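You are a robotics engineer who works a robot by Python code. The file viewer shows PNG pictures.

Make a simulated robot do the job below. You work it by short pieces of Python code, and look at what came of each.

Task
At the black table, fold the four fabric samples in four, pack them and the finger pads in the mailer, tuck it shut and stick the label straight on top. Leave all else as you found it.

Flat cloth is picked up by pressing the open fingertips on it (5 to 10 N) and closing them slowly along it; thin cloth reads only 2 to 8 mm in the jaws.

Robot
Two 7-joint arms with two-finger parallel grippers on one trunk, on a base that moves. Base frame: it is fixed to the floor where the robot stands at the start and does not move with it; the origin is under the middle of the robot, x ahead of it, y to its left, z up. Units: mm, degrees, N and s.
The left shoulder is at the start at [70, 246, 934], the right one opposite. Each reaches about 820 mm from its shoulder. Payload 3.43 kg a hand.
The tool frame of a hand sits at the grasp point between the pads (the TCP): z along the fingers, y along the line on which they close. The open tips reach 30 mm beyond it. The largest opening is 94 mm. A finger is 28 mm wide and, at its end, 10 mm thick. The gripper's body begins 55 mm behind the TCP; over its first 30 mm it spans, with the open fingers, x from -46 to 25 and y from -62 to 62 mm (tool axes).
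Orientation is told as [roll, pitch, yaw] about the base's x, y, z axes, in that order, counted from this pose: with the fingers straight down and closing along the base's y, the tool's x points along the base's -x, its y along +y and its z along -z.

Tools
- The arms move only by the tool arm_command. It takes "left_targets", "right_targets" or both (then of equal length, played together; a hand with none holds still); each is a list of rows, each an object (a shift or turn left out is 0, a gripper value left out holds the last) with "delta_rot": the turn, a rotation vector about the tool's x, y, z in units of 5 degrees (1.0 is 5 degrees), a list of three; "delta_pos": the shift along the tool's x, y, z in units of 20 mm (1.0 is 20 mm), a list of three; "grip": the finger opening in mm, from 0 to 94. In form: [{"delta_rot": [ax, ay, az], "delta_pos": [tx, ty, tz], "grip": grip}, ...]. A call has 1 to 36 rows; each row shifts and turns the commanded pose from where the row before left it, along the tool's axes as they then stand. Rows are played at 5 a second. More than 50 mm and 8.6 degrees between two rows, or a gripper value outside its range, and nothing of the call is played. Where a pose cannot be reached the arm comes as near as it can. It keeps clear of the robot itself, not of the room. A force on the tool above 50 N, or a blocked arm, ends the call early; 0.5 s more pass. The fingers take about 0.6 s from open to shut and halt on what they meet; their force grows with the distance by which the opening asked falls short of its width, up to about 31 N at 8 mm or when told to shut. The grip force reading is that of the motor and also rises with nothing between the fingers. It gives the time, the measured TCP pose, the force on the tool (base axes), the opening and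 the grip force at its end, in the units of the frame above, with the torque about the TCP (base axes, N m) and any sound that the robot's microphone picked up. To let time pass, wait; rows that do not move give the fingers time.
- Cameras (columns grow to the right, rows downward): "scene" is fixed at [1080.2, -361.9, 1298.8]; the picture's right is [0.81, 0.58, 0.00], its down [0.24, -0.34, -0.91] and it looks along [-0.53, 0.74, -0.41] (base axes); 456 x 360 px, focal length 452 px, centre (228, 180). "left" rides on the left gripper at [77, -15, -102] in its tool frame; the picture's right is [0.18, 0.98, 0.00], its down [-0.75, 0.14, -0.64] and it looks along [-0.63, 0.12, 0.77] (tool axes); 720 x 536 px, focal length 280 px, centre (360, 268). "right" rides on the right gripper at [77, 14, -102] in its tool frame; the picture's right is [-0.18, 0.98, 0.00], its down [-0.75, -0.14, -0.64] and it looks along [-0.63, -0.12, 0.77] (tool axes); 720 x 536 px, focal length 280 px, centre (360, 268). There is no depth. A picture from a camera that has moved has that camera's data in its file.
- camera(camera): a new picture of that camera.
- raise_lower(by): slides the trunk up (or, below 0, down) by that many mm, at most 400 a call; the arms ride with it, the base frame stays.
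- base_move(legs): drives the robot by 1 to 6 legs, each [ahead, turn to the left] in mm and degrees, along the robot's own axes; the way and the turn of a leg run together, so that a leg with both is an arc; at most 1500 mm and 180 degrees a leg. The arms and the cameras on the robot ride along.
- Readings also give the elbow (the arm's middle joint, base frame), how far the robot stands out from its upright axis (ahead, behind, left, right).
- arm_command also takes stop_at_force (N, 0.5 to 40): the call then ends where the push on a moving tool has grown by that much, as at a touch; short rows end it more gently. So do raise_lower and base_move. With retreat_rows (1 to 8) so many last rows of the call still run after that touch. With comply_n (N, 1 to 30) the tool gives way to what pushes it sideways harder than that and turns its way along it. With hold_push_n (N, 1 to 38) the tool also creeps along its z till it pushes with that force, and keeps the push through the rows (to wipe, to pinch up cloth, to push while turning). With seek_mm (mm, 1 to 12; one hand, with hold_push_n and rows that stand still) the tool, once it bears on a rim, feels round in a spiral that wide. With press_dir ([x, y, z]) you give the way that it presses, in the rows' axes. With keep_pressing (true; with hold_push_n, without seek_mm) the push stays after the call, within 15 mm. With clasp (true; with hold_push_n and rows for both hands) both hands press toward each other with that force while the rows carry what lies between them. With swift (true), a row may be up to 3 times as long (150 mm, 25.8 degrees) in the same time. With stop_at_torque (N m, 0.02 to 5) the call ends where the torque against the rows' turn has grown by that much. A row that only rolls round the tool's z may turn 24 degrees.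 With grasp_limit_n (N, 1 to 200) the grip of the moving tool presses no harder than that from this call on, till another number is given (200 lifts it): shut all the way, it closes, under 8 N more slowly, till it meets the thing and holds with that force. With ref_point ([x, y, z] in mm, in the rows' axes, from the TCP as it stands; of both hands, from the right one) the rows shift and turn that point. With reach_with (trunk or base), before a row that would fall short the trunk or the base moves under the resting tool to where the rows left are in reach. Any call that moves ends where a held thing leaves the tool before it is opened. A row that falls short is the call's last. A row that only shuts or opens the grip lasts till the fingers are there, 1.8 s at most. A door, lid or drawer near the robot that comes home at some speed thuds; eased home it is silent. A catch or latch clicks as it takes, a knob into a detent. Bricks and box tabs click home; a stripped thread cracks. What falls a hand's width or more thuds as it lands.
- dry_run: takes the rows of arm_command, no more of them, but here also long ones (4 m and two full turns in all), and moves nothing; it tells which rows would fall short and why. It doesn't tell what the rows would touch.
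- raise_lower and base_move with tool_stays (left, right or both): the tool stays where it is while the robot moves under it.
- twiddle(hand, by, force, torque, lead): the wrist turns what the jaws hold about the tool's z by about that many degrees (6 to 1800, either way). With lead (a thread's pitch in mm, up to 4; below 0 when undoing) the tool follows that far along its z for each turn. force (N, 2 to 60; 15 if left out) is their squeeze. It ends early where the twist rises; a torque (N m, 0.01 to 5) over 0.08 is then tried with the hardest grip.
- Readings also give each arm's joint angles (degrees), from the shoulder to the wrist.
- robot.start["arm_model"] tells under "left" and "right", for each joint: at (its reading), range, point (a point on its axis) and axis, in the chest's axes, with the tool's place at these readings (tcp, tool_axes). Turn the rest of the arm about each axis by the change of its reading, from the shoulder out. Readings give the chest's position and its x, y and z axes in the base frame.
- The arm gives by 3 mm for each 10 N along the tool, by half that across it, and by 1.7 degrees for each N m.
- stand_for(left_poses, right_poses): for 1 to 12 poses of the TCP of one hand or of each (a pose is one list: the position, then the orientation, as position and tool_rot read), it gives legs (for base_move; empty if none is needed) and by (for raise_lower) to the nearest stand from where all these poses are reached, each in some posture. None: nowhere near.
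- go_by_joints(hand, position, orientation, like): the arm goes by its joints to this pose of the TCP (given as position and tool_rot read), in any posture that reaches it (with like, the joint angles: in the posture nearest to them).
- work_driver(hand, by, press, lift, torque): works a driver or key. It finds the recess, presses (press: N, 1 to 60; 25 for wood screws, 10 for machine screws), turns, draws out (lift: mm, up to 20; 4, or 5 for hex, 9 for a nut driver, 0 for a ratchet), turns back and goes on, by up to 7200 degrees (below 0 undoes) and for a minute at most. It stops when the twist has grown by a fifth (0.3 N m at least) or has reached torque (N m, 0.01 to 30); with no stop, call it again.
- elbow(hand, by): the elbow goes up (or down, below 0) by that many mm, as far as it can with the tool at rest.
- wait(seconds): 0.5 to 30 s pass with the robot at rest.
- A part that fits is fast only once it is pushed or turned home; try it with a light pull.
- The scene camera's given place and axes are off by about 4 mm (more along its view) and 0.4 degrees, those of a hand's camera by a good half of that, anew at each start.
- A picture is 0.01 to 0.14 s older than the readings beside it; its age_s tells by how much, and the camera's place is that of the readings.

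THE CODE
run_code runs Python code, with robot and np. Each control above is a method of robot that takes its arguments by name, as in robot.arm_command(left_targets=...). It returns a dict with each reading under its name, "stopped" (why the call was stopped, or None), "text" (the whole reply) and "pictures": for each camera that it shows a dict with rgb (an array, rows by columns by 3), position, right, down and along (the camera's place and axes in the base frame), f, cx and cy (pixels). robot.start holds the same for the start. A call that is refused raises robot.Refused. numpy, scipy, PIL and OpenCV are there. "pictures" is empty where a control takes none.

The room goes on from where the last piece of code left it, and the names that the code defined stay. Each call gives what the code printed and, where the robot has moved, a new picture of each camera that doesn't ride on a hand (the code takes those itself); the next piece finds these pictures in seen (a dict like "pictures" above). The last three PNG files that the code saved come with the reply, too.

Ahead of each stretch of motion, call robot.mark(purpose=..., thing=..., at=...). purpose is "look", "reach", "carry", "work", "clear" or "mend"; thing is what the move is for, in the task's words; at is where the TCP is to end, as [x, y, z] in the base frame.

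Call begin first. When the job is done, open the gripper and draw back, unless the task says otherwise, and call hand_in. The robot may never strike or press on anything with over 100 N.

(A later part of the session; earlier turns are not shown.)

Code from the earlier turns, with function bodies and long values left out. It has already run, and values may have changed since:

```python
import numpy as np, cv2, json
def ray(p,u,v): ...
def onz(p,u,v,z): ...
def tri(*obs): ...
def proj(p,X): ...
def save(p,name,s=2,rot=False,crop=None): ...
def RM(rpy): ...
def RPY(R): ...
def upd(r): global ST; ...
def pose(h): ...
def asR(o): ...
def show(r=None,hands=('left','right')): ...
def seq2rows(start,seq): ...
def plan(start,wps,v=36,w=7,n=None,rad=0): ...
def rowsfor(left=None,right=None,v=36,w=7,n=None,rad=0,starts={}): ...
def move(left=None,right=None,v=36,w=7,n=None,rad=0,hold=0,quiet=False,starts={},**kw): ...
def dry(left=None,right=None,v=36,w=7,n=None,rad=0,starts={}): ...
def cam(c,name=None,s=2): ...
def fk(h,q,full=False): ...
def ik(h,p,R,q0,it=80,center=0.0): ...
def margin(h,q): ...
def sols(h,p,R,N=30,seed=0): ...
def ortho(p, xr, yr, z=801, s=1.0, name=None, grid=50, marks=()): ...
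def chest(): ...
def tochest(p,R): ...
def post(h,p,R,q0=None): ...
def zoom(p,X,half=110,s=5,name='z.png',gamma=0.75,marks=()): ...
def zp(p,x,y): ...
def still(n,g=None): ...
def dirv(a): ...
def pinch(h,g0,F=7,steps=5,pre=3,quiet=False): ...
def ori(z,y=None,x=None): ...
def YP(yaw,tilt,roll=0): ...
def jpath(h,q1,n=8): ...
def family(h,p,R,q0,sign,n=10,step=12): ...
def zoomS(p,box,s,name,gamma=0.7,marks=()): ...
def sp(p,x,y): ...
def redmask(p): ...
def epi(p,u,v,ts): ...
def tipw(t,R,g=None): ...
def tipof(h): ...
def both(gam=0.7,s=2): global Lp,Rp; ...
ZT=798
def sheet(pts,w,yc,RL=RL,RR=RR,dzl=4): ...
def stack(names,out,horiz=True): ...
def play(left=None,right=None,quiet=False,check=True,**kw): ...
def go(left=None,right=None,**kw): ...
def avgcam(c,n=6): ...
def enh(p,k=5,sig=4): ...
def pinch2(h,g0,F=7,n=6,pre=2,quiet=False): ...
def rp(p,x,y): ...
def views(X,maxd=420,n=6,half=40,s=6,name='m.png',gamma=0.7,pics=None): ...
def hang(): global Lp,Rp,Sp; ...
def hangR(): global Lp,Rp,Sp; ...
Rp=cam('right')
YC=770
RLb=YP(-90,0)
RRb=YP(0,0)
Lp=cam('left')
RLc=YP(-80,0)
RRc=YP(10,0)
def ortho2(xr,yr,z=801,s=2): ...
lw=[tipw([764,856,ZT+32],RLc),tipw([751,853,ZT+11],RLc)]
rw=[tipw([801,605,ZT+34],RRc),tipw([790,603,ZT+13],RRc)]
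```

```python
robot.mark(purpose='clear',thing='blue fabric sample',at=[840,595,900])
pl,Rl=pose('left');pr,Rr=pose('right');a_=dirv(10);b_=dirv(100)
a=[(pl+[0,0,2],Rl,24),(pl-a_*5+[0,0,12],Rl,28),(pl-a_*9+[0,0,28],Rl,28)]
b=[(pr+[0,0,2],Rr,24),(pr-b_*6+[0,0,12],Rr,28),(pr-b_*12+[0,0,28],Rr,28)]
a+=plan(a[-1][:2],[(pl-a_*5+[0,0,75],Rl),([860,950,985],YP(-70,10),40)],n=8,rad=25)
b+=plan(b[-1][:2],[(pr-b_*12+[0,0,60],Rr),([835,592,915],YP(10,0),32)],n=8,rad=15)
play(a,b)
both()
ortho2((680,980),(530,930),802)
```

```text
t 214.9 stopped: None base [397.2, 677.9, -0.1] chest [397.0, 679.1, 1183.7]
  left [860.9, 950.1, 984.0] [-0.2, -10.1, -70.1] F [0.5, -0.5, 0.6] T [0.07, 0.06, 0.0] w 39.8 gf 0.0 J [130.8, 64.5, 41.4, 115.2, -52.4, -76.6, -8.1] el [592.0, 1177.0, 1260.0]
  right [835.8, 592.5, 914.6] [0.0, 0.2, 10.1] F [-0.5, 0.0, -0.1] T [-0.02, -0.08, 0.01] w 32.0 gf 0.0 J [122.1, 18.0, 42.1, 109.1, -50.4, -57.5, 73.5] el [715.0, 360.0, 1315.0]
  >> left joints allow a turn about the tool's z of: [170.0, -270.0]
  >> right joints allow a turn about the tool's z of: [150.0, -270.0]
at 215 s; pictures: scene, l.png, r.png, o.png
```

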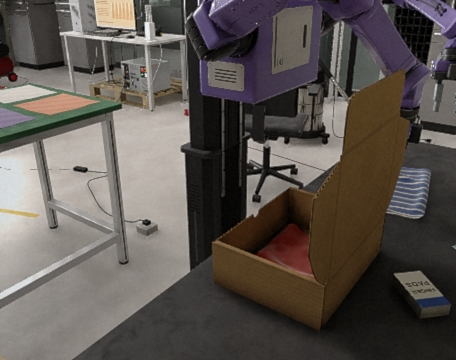

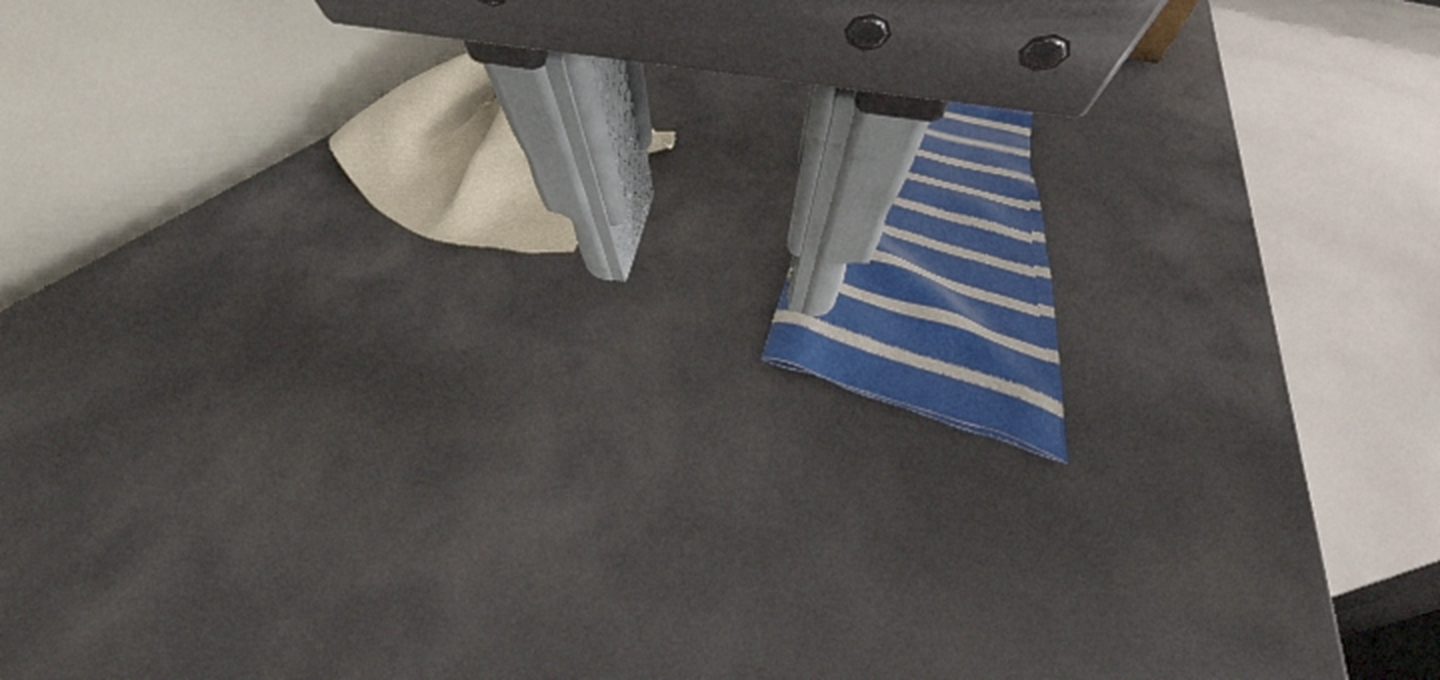

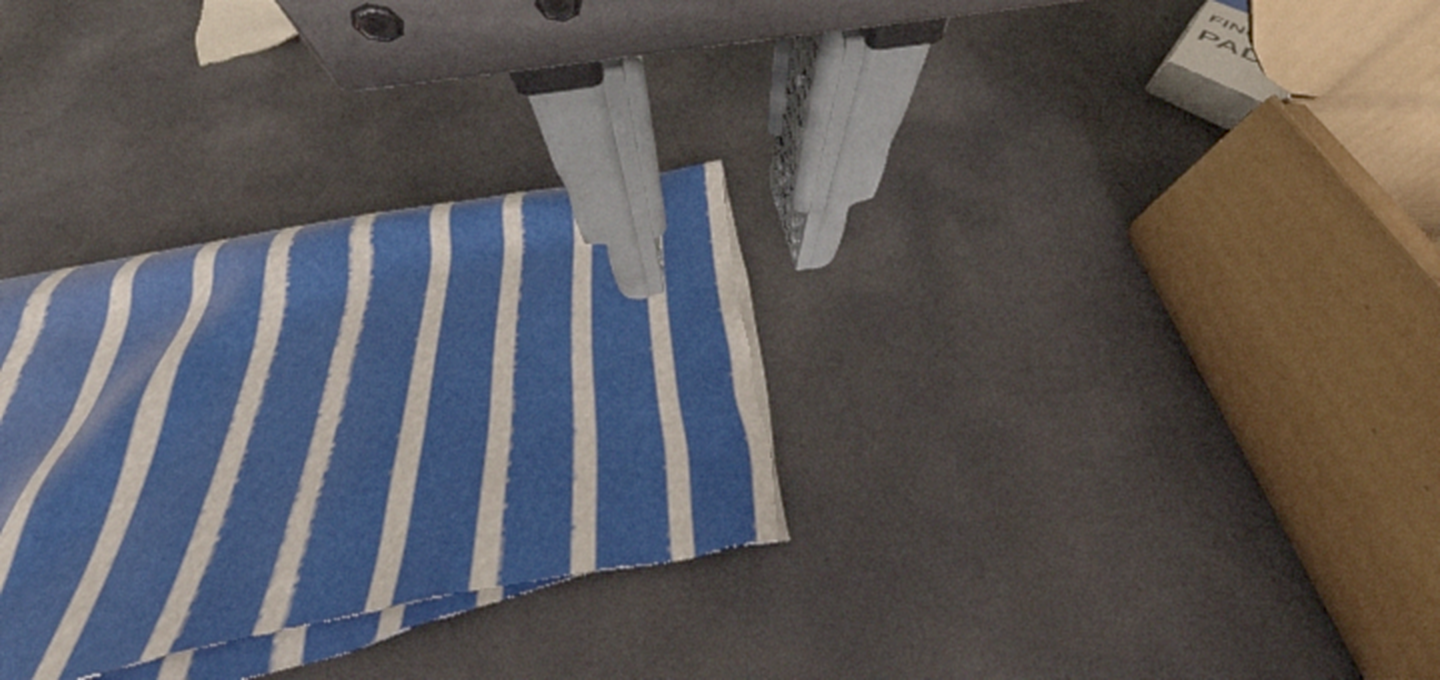

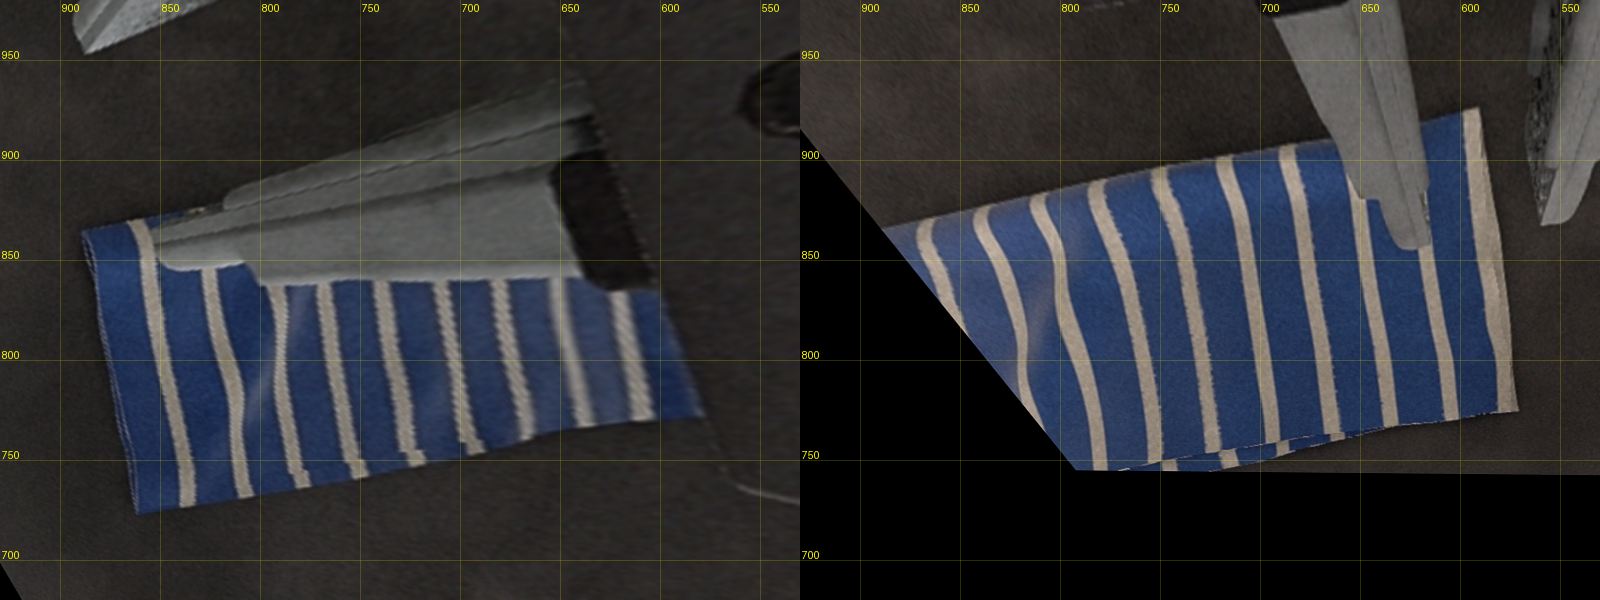

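```python
c=np.array([850,580.,0])+dirv(97.5)*11.5
Rs=YP(7.5,0,4)
robot.mark(purpose='reach',thing='short end of the folded blue fabric sample',at=[c[0],c[1],833])
go(right=[tipw([c[0],c[1],ZT+35],Rs,32),tipw([c[0],c[1],ZT+8],Rs,32)],v=18,quiet=True)
robot.mark(purpose='work',thing='fold the blue fabric sample in four',at=[799,848,846])
pinch2('right',32,F=7,n=5,pre=3)
Rp=cam('right');zoom(Rp,[848,591,800],160,4,'z1.png',0.8)
go(right=[tipw([845,612,ZT+52],YP(9,0))],v=18)
Rp=cam('right');save(Rp,'r.png',2,True)
Sp=cam('scene');zoomS(Sp,(376,120,456,230),9,'z2.png')
```

```text
t 224.0 stopped: None base [397.2, 677.9, -0.1] chest [396.1, 679.4, 1183.0]
  right [848.4, 590.2, 832.9] [4.1, -0.4, 7.5] F [0.1, 1.0, 6.8] T [0.09, 0.0, 0.01] w 7.8 gf 4.8 J [110.7, 16.0, 38.0, 101.9, -59.1, -45.5, 71.2] el [738.0, 368.0, 1261.0]
  >> right joints allow a turn about the tool's z of: [160.0, -250.0]
t 225.1 stopped: None base [397.2, 677.9, -0.1] chest [396.8, 679.4, 1182.9]
  right [844.9, 611.4, 877.0] [-0.3, 0.1, 8.9] F [-0.1, 0.3, -0.5] T [-0.03, -0.02, 0.01] w 2.4 gf 25.9 J [117.2, 11.4, 40.3, 103.1, -51.4, -53.0, 74.1] el [731.0, 393.0, 1294.0]
  >> right joints allow a turn about the tool's z of: [140.0, -260.0]
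at 226 s; pictures: scene, z1.png, r.png, z2.png
```

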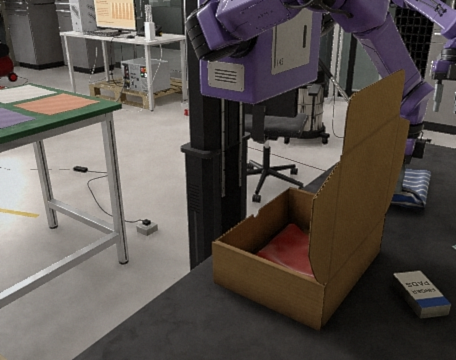

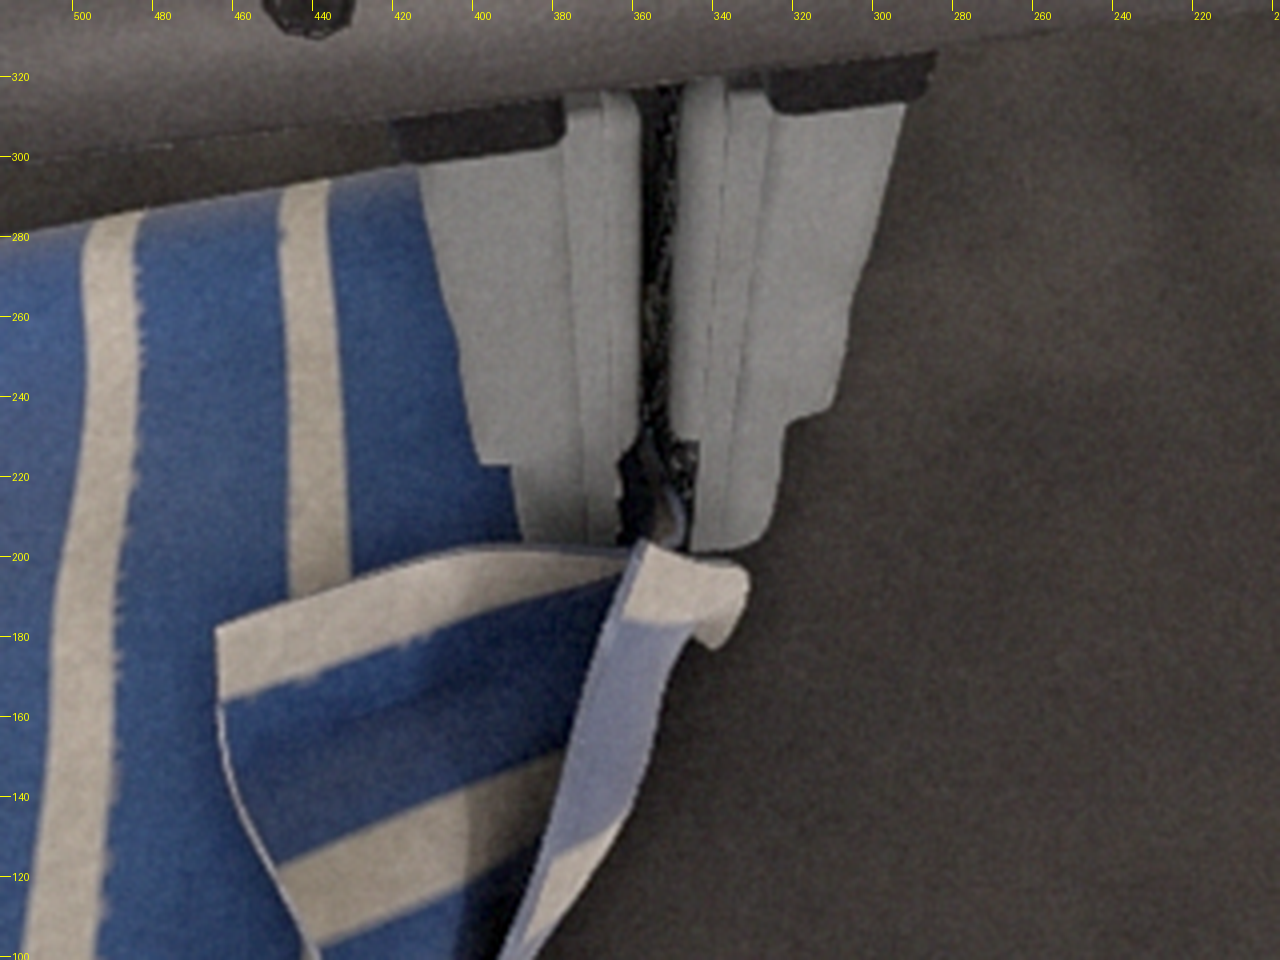

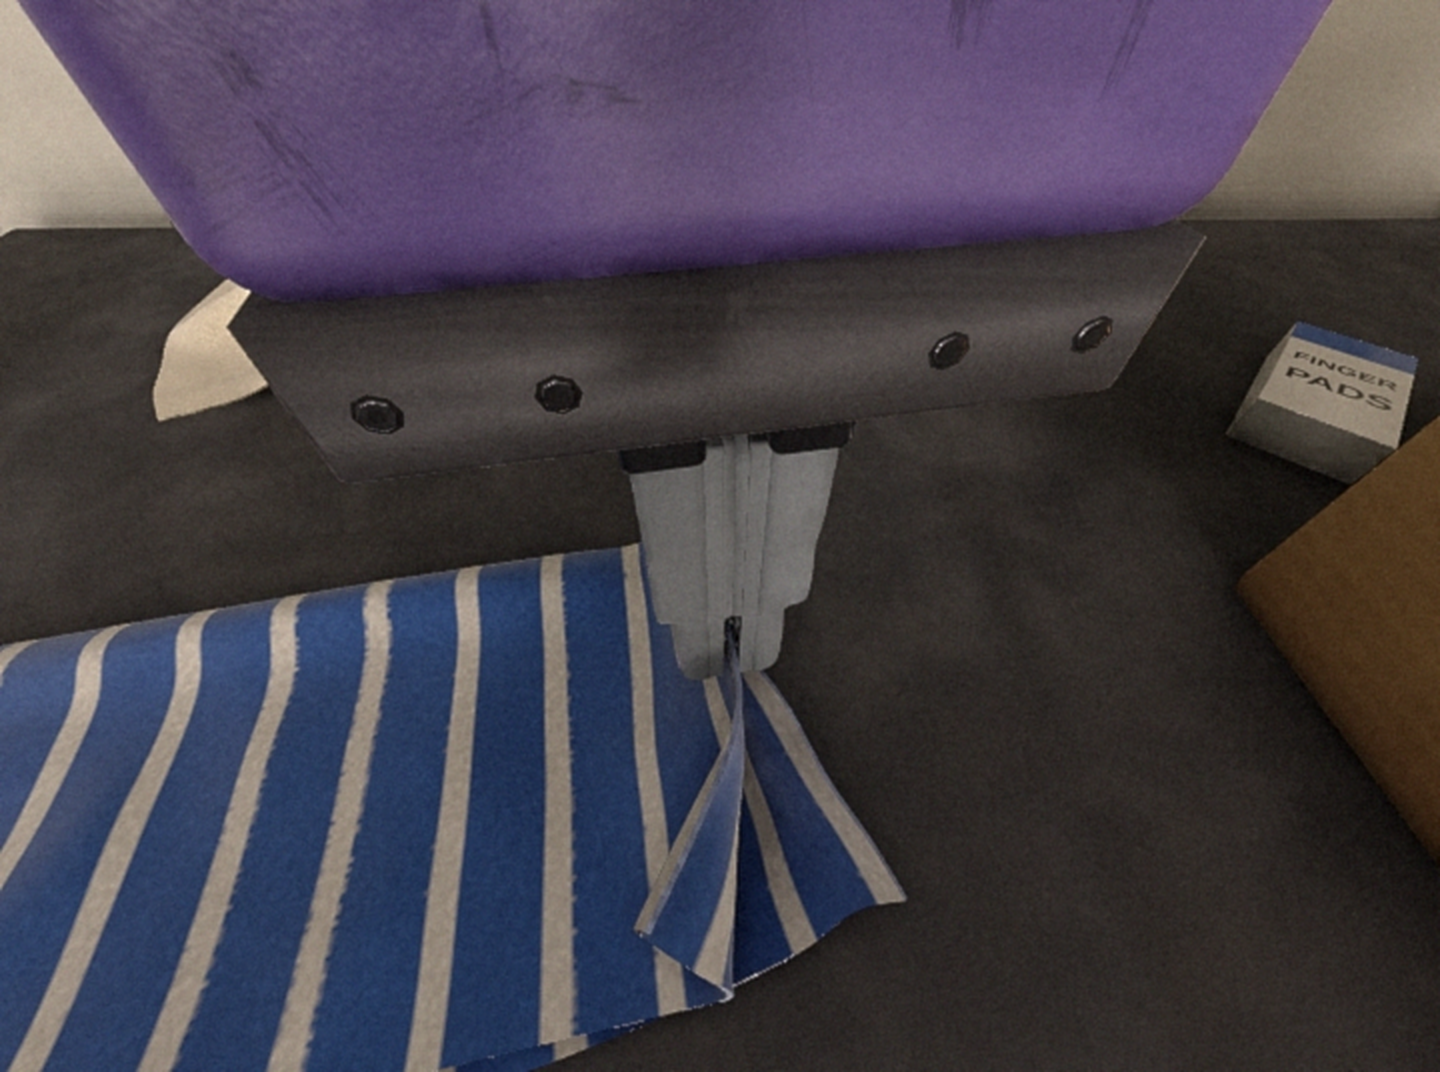

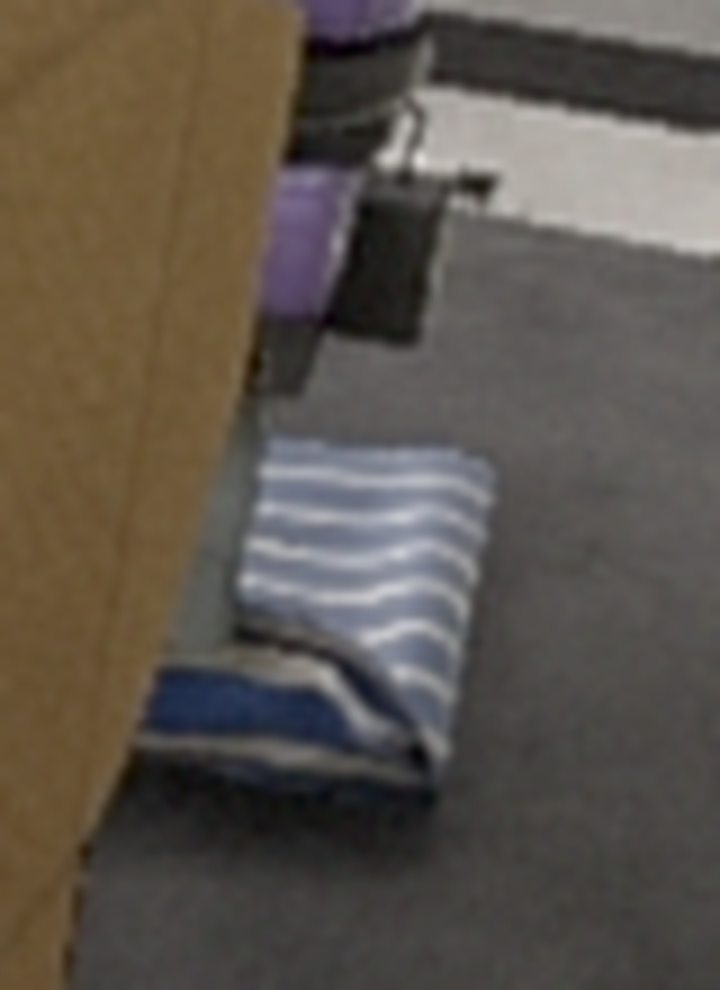

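```python
show()
both()
s=cam('scene'); save(s,'s.png',2)
```

```text
t 225.1 stopped: None base [397.2, 677.9, -0.1] chest [396.8, 679.4, 1182.9]
  left [860.6, 950.5, 983.6] [-0.1, -10.1, -70.0] F [0.4, -0.3, 0.7] T [0.05, 0.05, 0.01] w 39.8 gf 0.0 J [130.9, 64.5, 41.4, 115.3, -52.5, -76.6, -8.0] el [591.0, 1177.0, 1259.0]
  right [844.9, 611.4, 877.0] [-0.3, 0.1, 8.9] F [-0.1, 0.3, -0.5] T [-0.03, -0.02, 0.01] w 2.4 gf 25.9 J [117.2, 11.4, 40.3, 103.1, -51.4, -53.0, 74.1] el [731.0, 393.0, 1294.0]
  >> right joints allow a turn about the tool's z of: [140.0, -260.0]
at 226 s; pictures: l.png, r.png, s.png
```

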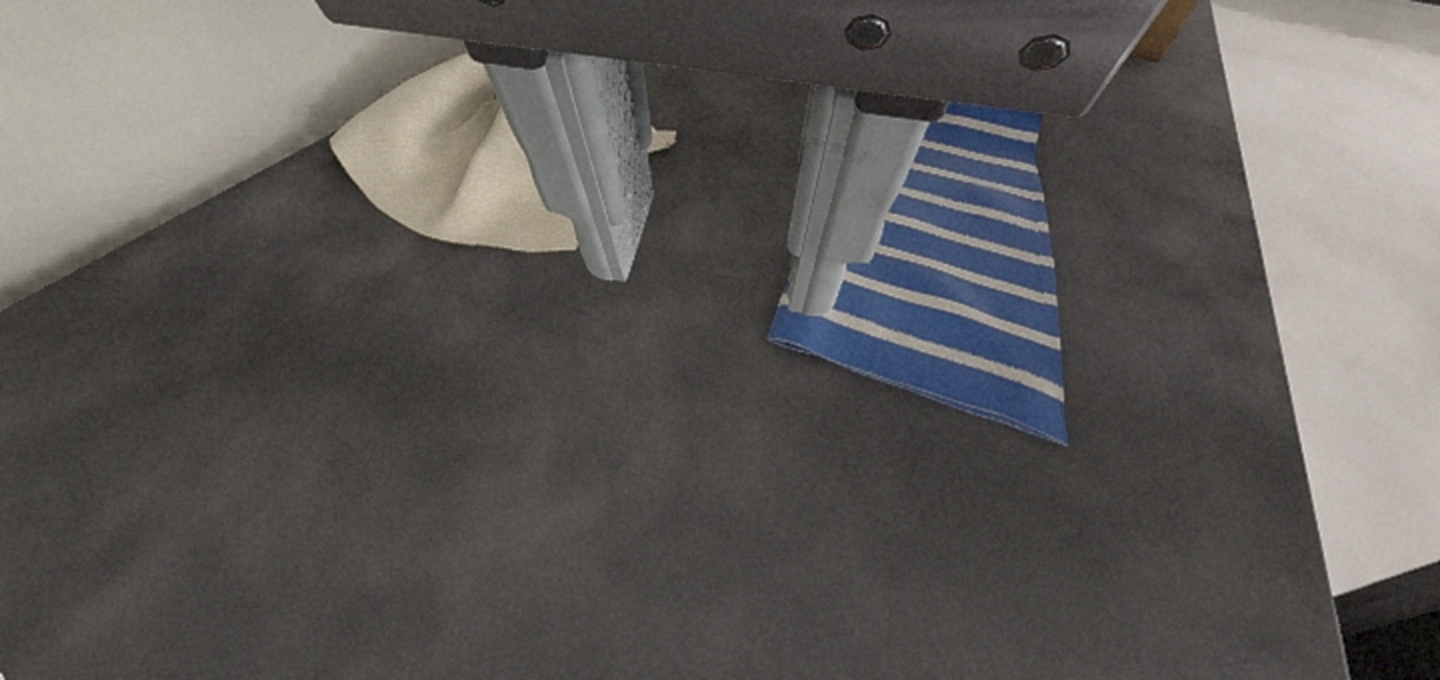

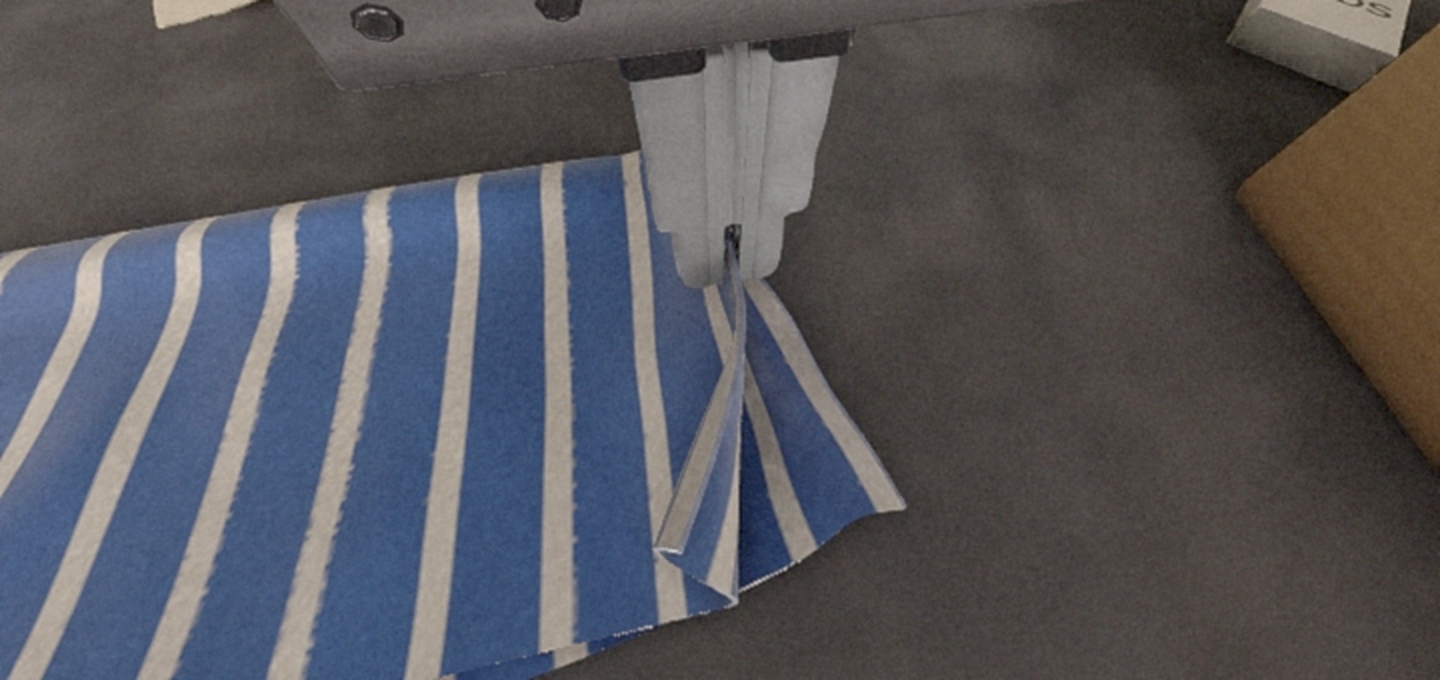

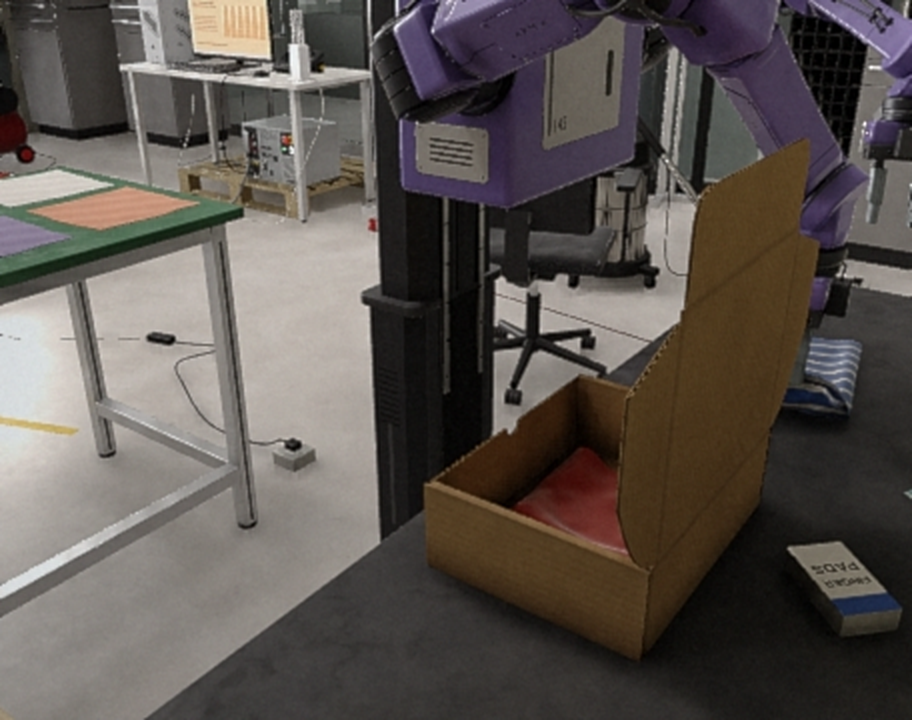

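```python
Rp=avgcam('right',3); zoom(Rp,tipof('right'),70,8,'r.png')
S=avgcam('scene',4); zoomS(S,(375,140,456,230),10,'s.png')
```

```text
at 226 s; pictures: r.png, s.png
```

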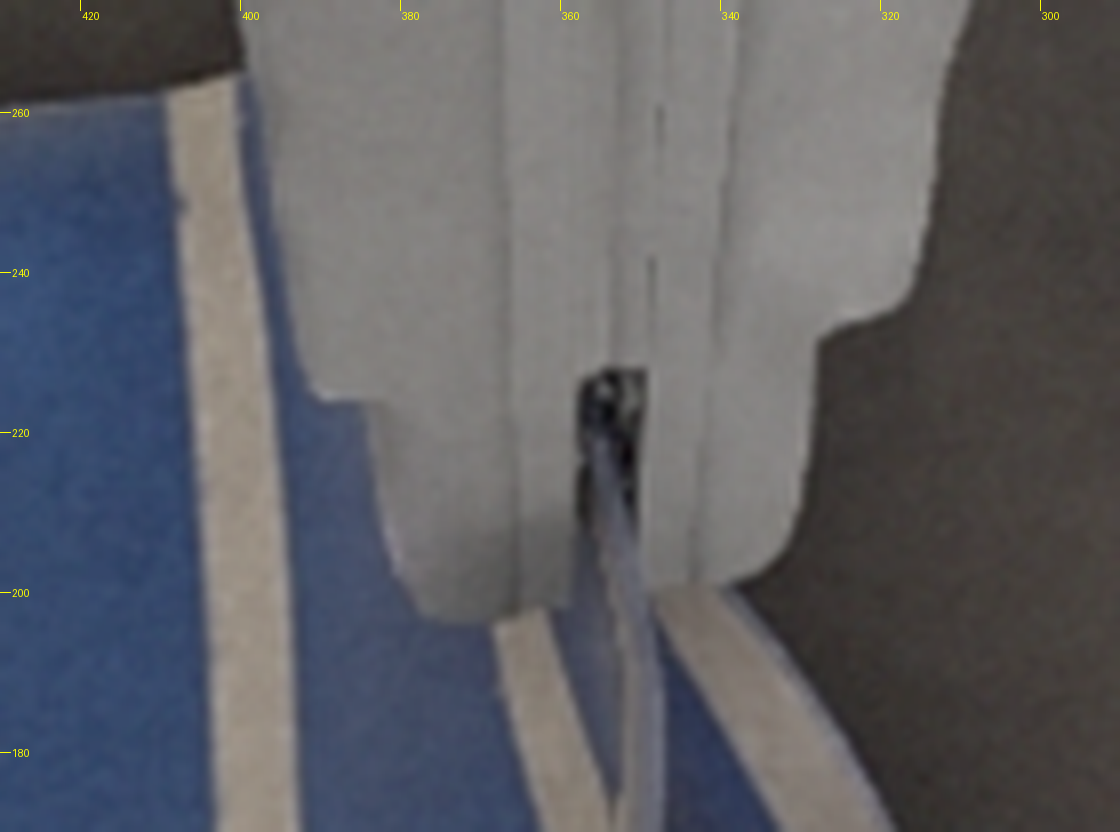

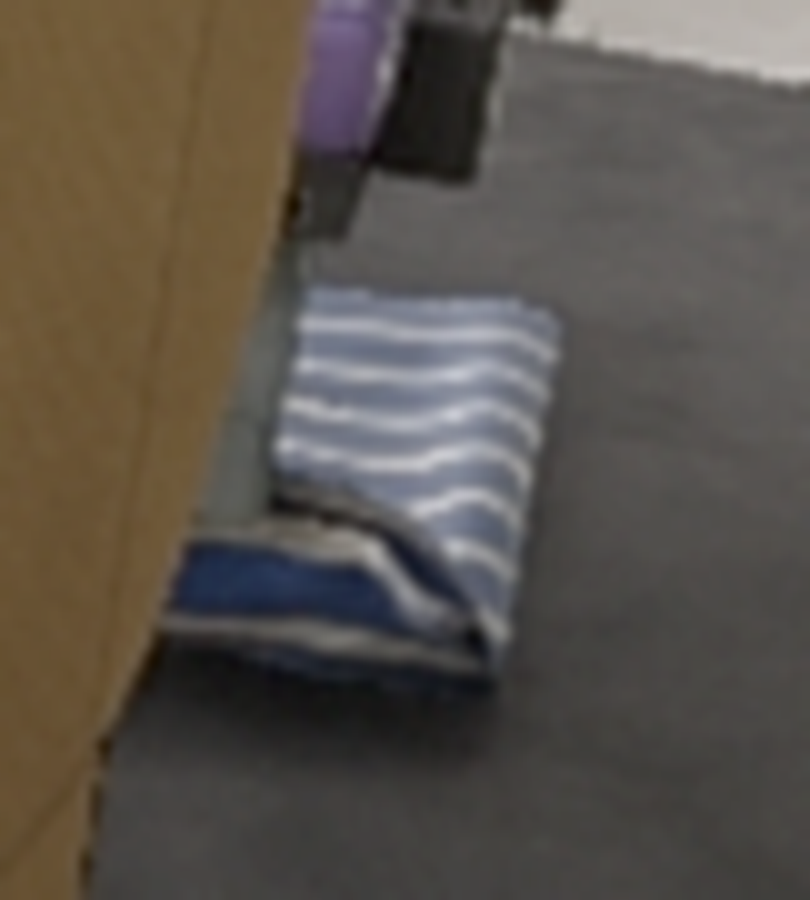

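```python
R10=YP(10,0)
robot.mark(purpose='work',thing='blue fabric sample',at=[806,826,ZT+52+30])
r=go(right=[tipw([838,660,ZT+88],R10),tipw([825,735,ZT+108],R10),tipw([812,795,ZT+80],R10),tipw([806,826,ZT+54],R10)],v=22,rad=20)
Lp=cam('left');Rp=cam('right')
zoom(Lp,[800,830,820],110,5,'l.png');zoom(Rp,[790,830,820],150,4,'r.png')
S=avgcam('scene',3); zoomS(S,(375,130,456,220),10,'s.png')
```

```text
t 228.6 stopped: None base [397.2, 677.9, -0.1] chest [396.8, 679.3, 1182.6]
  right [805.3, 826.7, 882.7] [0.2, 0.3, 10.2] F [-0.2, -0.4, 0.5] T [0.05, -0.05, 0.01] w 2.4 gf 25.8 J [105.4, -18.1, 55.3, 74.8, -42.3, -68.1, 87.9] el [729.0, 544.0, 1238.0]
  >> right joints allow a turn about the tool's z of: [30.0, -280.0]
at 229 s; pictures: scene, l.png, r.png, s.png
```

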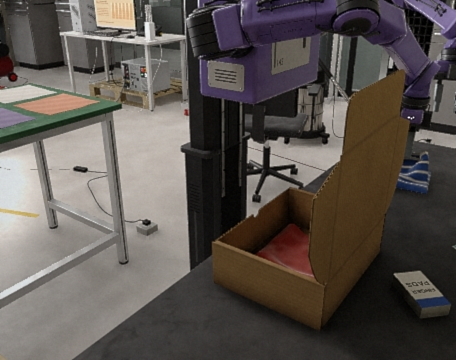

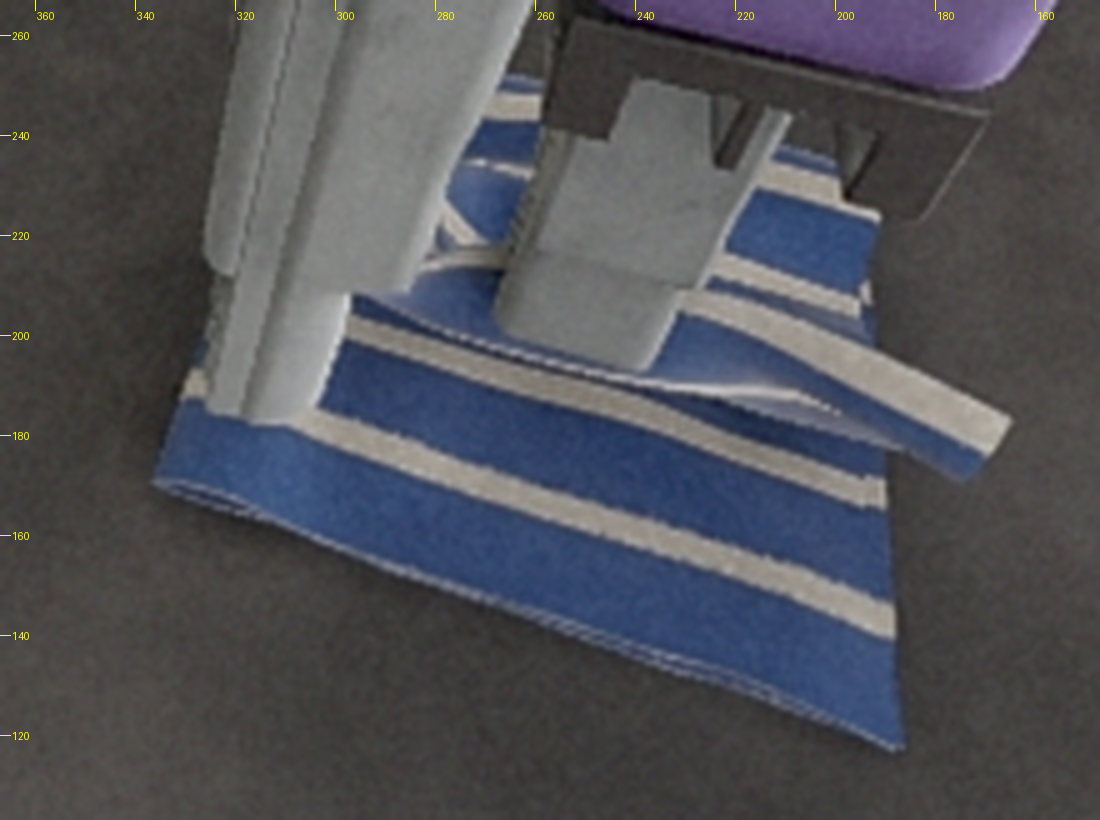

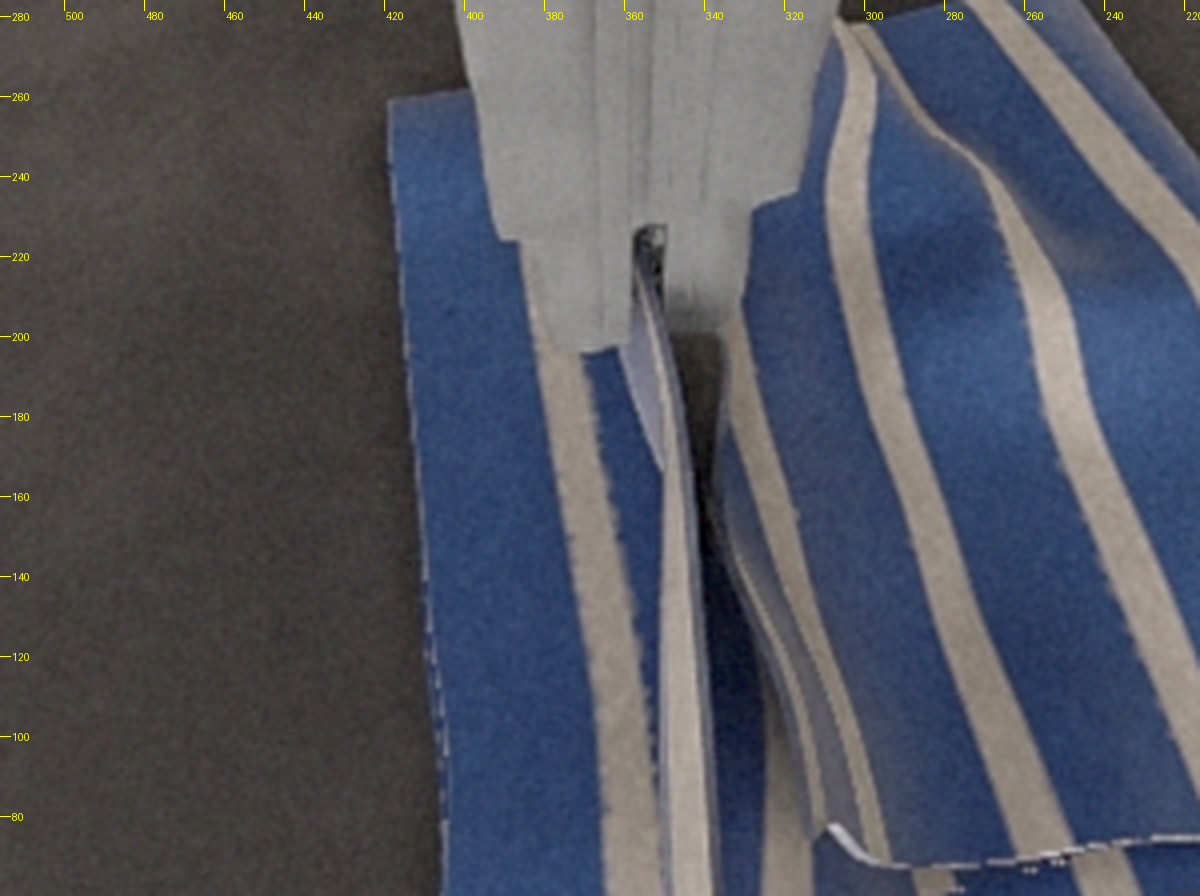

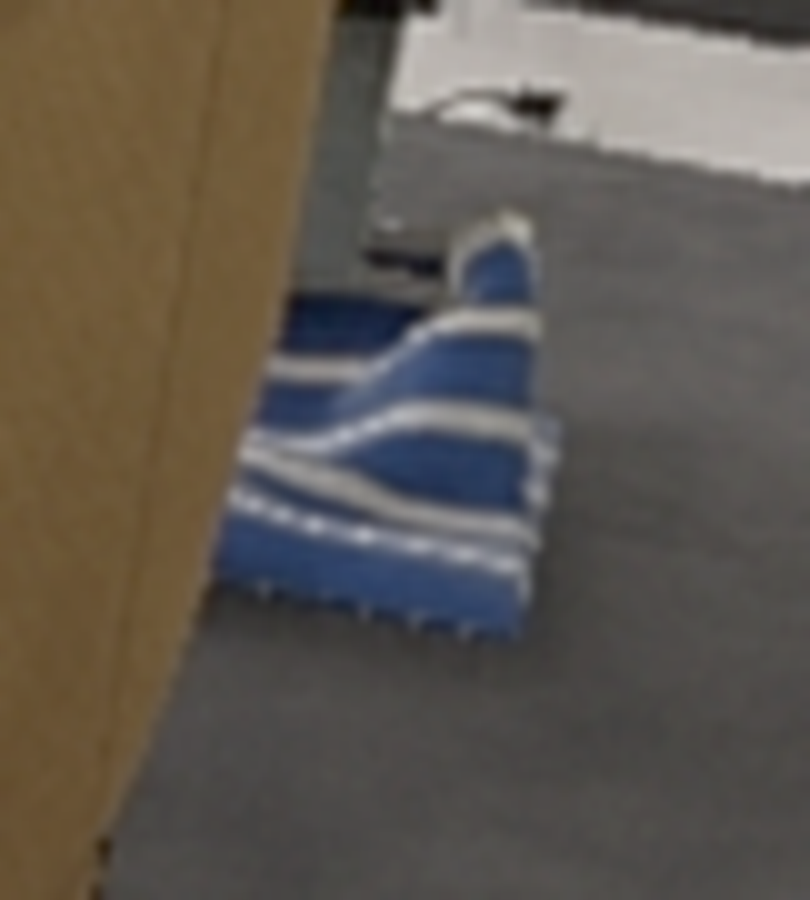

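```python
Rp=avgcam('right',3);Lp=avgcam('left',3)
both()
zoom(Rp,[770,800,840],190,3,'z.png',marks=[[723,862,801],[865,889,801]])
```

```text
at 229 s; pictures: l.png, r.png, z.png
```

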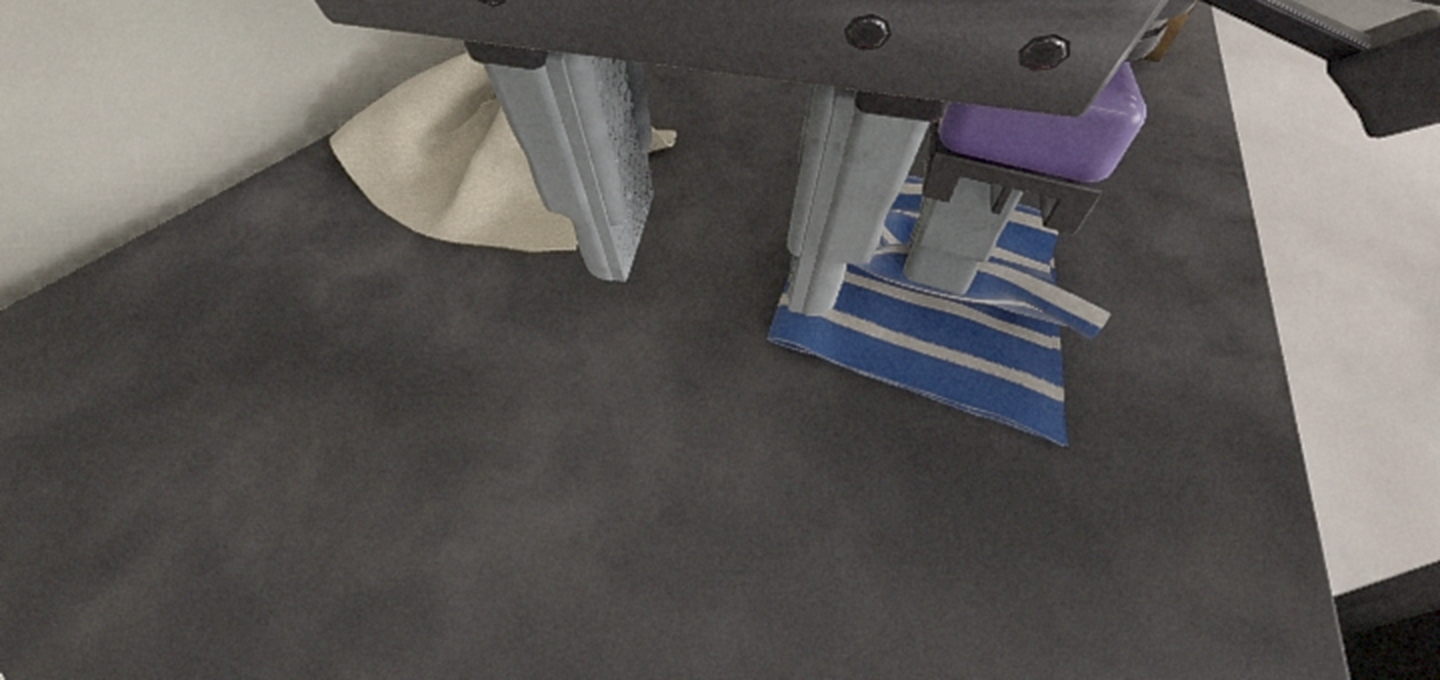

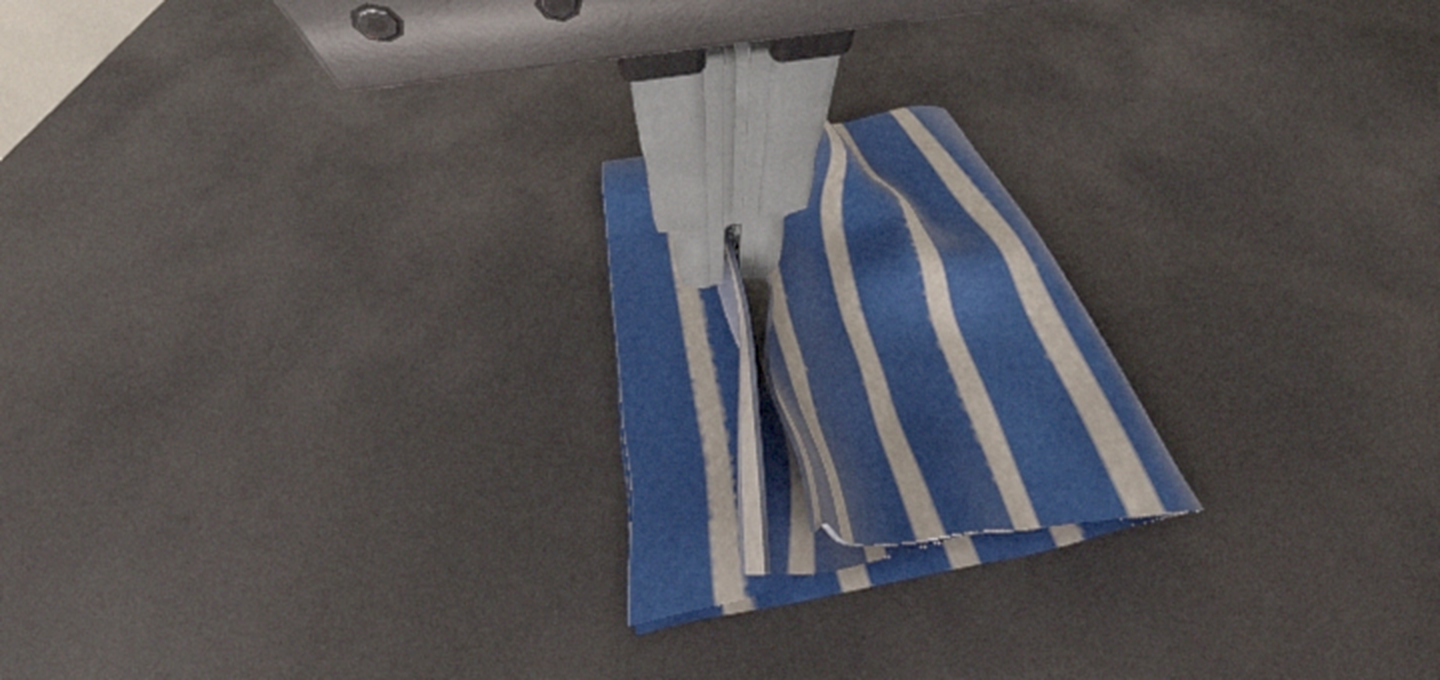

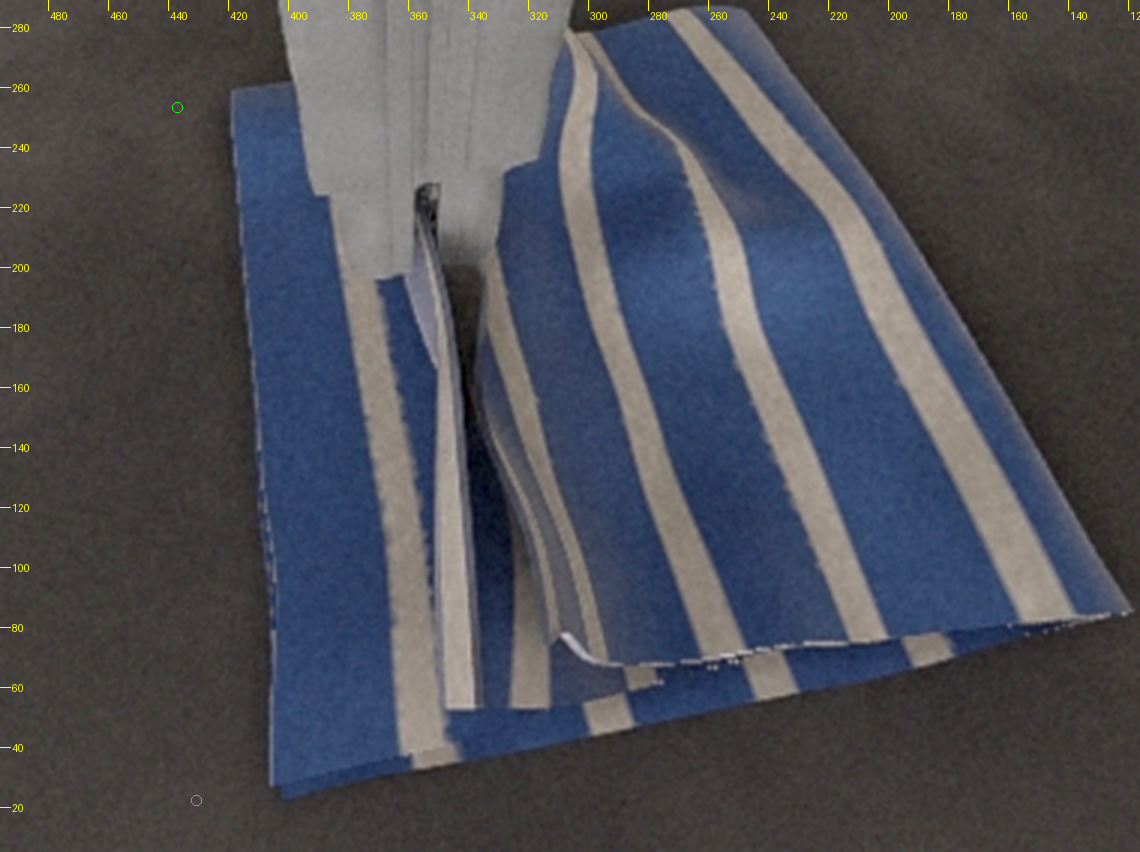

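```python
for n,(x,y) in dict(far=(232,90),near=(272,787),nearlow=(282,798)).items(): print(n,onz(Rp,*zp(Rp,x,y),802).round(1))
for n,(x,y) in dict(spnear=(1132,612),spfar=(735,8)).items(): print(n,onz(Rp,*zp(Rp,x,y),808).round(1))
# inner layer's near corner from both cams
a=zp(Rp,480,708);print(a)
Lp['zb']=((0,0,720,340),2)
print(tri((Rp,*a),(Lp,*zp(Lp,1110,316))))
print(tri((Rp,*zp(Rp,447,708)),(Lp,*zp(Lp,1100,327))))
```

```text
Traceback (most recent call last):
  File "code103", line 1, in <module>
    for n,(x,y) in dict(far=(232,90),near=(272,787),nearlow=(282,798)).items(): print(n,onz(Rp,*zp(Rp,x,y),802).round(1))
                                                                                        ~~~^^^^^^^^^^^^^^^^^^^^
TypeError: onz() takes 4 positional arguments but 5 were given
at 229 s; pictures: none, as the robot has not moved
```

```python
for n,(x,y) in dict(far=(232,90),near=(272,787),nearlow=(282,798)).items(): print(n,onz(*zp(Rp,x,y),802).round(1))
for n,(x,y) in dict(spnear=(1132,612),spfar=(735,8)).items(): print(n,onz(*zp(Rp,x,y),808).round(1))
Lp['zb']=((0,0,720,340),2)
print(tri(zp(Rp,480,708),zp(Lp,1110,316)))
print(tri(zp(Rp,447,708),zp(Lp,1100,327)))
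print(tri(zp(Rp,272,787),zp(Lp,1067,443)),tri(zp(Rp,232,90),zp(Lp,769,340)))
for x,y in((605,665),(720,655),(865,640),(1045,617),(565,633)): print([onz(*zp(Rp,x,y),z).round(0) for z in (810,820,830,840)])
```

```text
far [870.2 874.6 802. ]
near [724.6 849.6 802. ]
nearlow [723.3 847.9 802. ]
spnear [747.  698.9 808. ]
spfar [894.3 731.4 808. ]
(array([731.6, 818.9, 856.2]), [1.1, 1.1])
(array([732.5, 822.4, 850.5]), [0.4, 0.4])
(array([723.8, 850.4, 798.6]), [0.9, 0.9]) (array([868.2, 875.9, 801.1]), [2.5, 2.5])
[array([740., 794., 810.]), array([739., 796., 820.]), array([739., 798., 830.]), array([738., 799., 840.])]
[array([741., 774., 810.]), array([740., 777., 820.]), array([740., 780., 830.]), array([739., 783., 840.])]
[array([743., 749., 810.]), array([742., 753., 820.]), array([741., 758., 830.]), array([741., 762., 840.])]
[array([746., 716., 810.]), array([745., 722., 820.]), array([744., 729., 830.]), array([743., 735., 840.])]
[array([745., 800., 810.]), array([744., 802., 820.]), array([743., 803., 830.]), array([742., 805., 840.])]
at 229 s; pictures: none, as the robot has not moved
```

```python
robot.mark(purpose='work',thing='blue fabric sample',at=[800,838,ZT+20+30])
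r=go(right=[tipw([802,836,ZT+36],R10),tipw([800.5,839,ZT+20],R10)],v=12,rad=5,quiet=True)
robot.mark(purpose='clear',thing='blue fabric sample',at=[810,820,ZT+130])
a=np.array([-.174,.985,0]);t0=np.array([800.5,839,ZT+20.])
seq=[tipw(t0+a*d+[0,0,h],R10,g) for d,h,g in((2,0,2),(7,1,10),(14,4,18),(20,12,24),(22,28,24),(14,50,28),(-8,72,32),(-36,84,36))]
seq[0]=(seq[0][0],seq[0][1],None)
play(right=seq)
Lp=cam('left');Rp=cam('right');both()
S=avgcam('scene',3); zoomS(S,(375,130,456,220),10,'s.png')
```

```text
t 232.4 stopped: None base [397.2, 677.9, -0.1] chest [396.9, 679.6, 1184.1]
  right [806.2, 804.4, 932.5] [-0.3, 0.2, 9.8] F [0.4, 0.3, -0.2] T [-0.04, 0.03, 0.01] w 35.4 gf 0.0 J [105.3, -8.3, 65.4, 82.7, -47.5, -78.9, 95.7] el [742.0, 500.0, 1247.0]
  >> right joints allow a turn about the tool's z of: [90.0, -290.0]
at 232 s; pictures: scene, l.png, r.png, s.png
```

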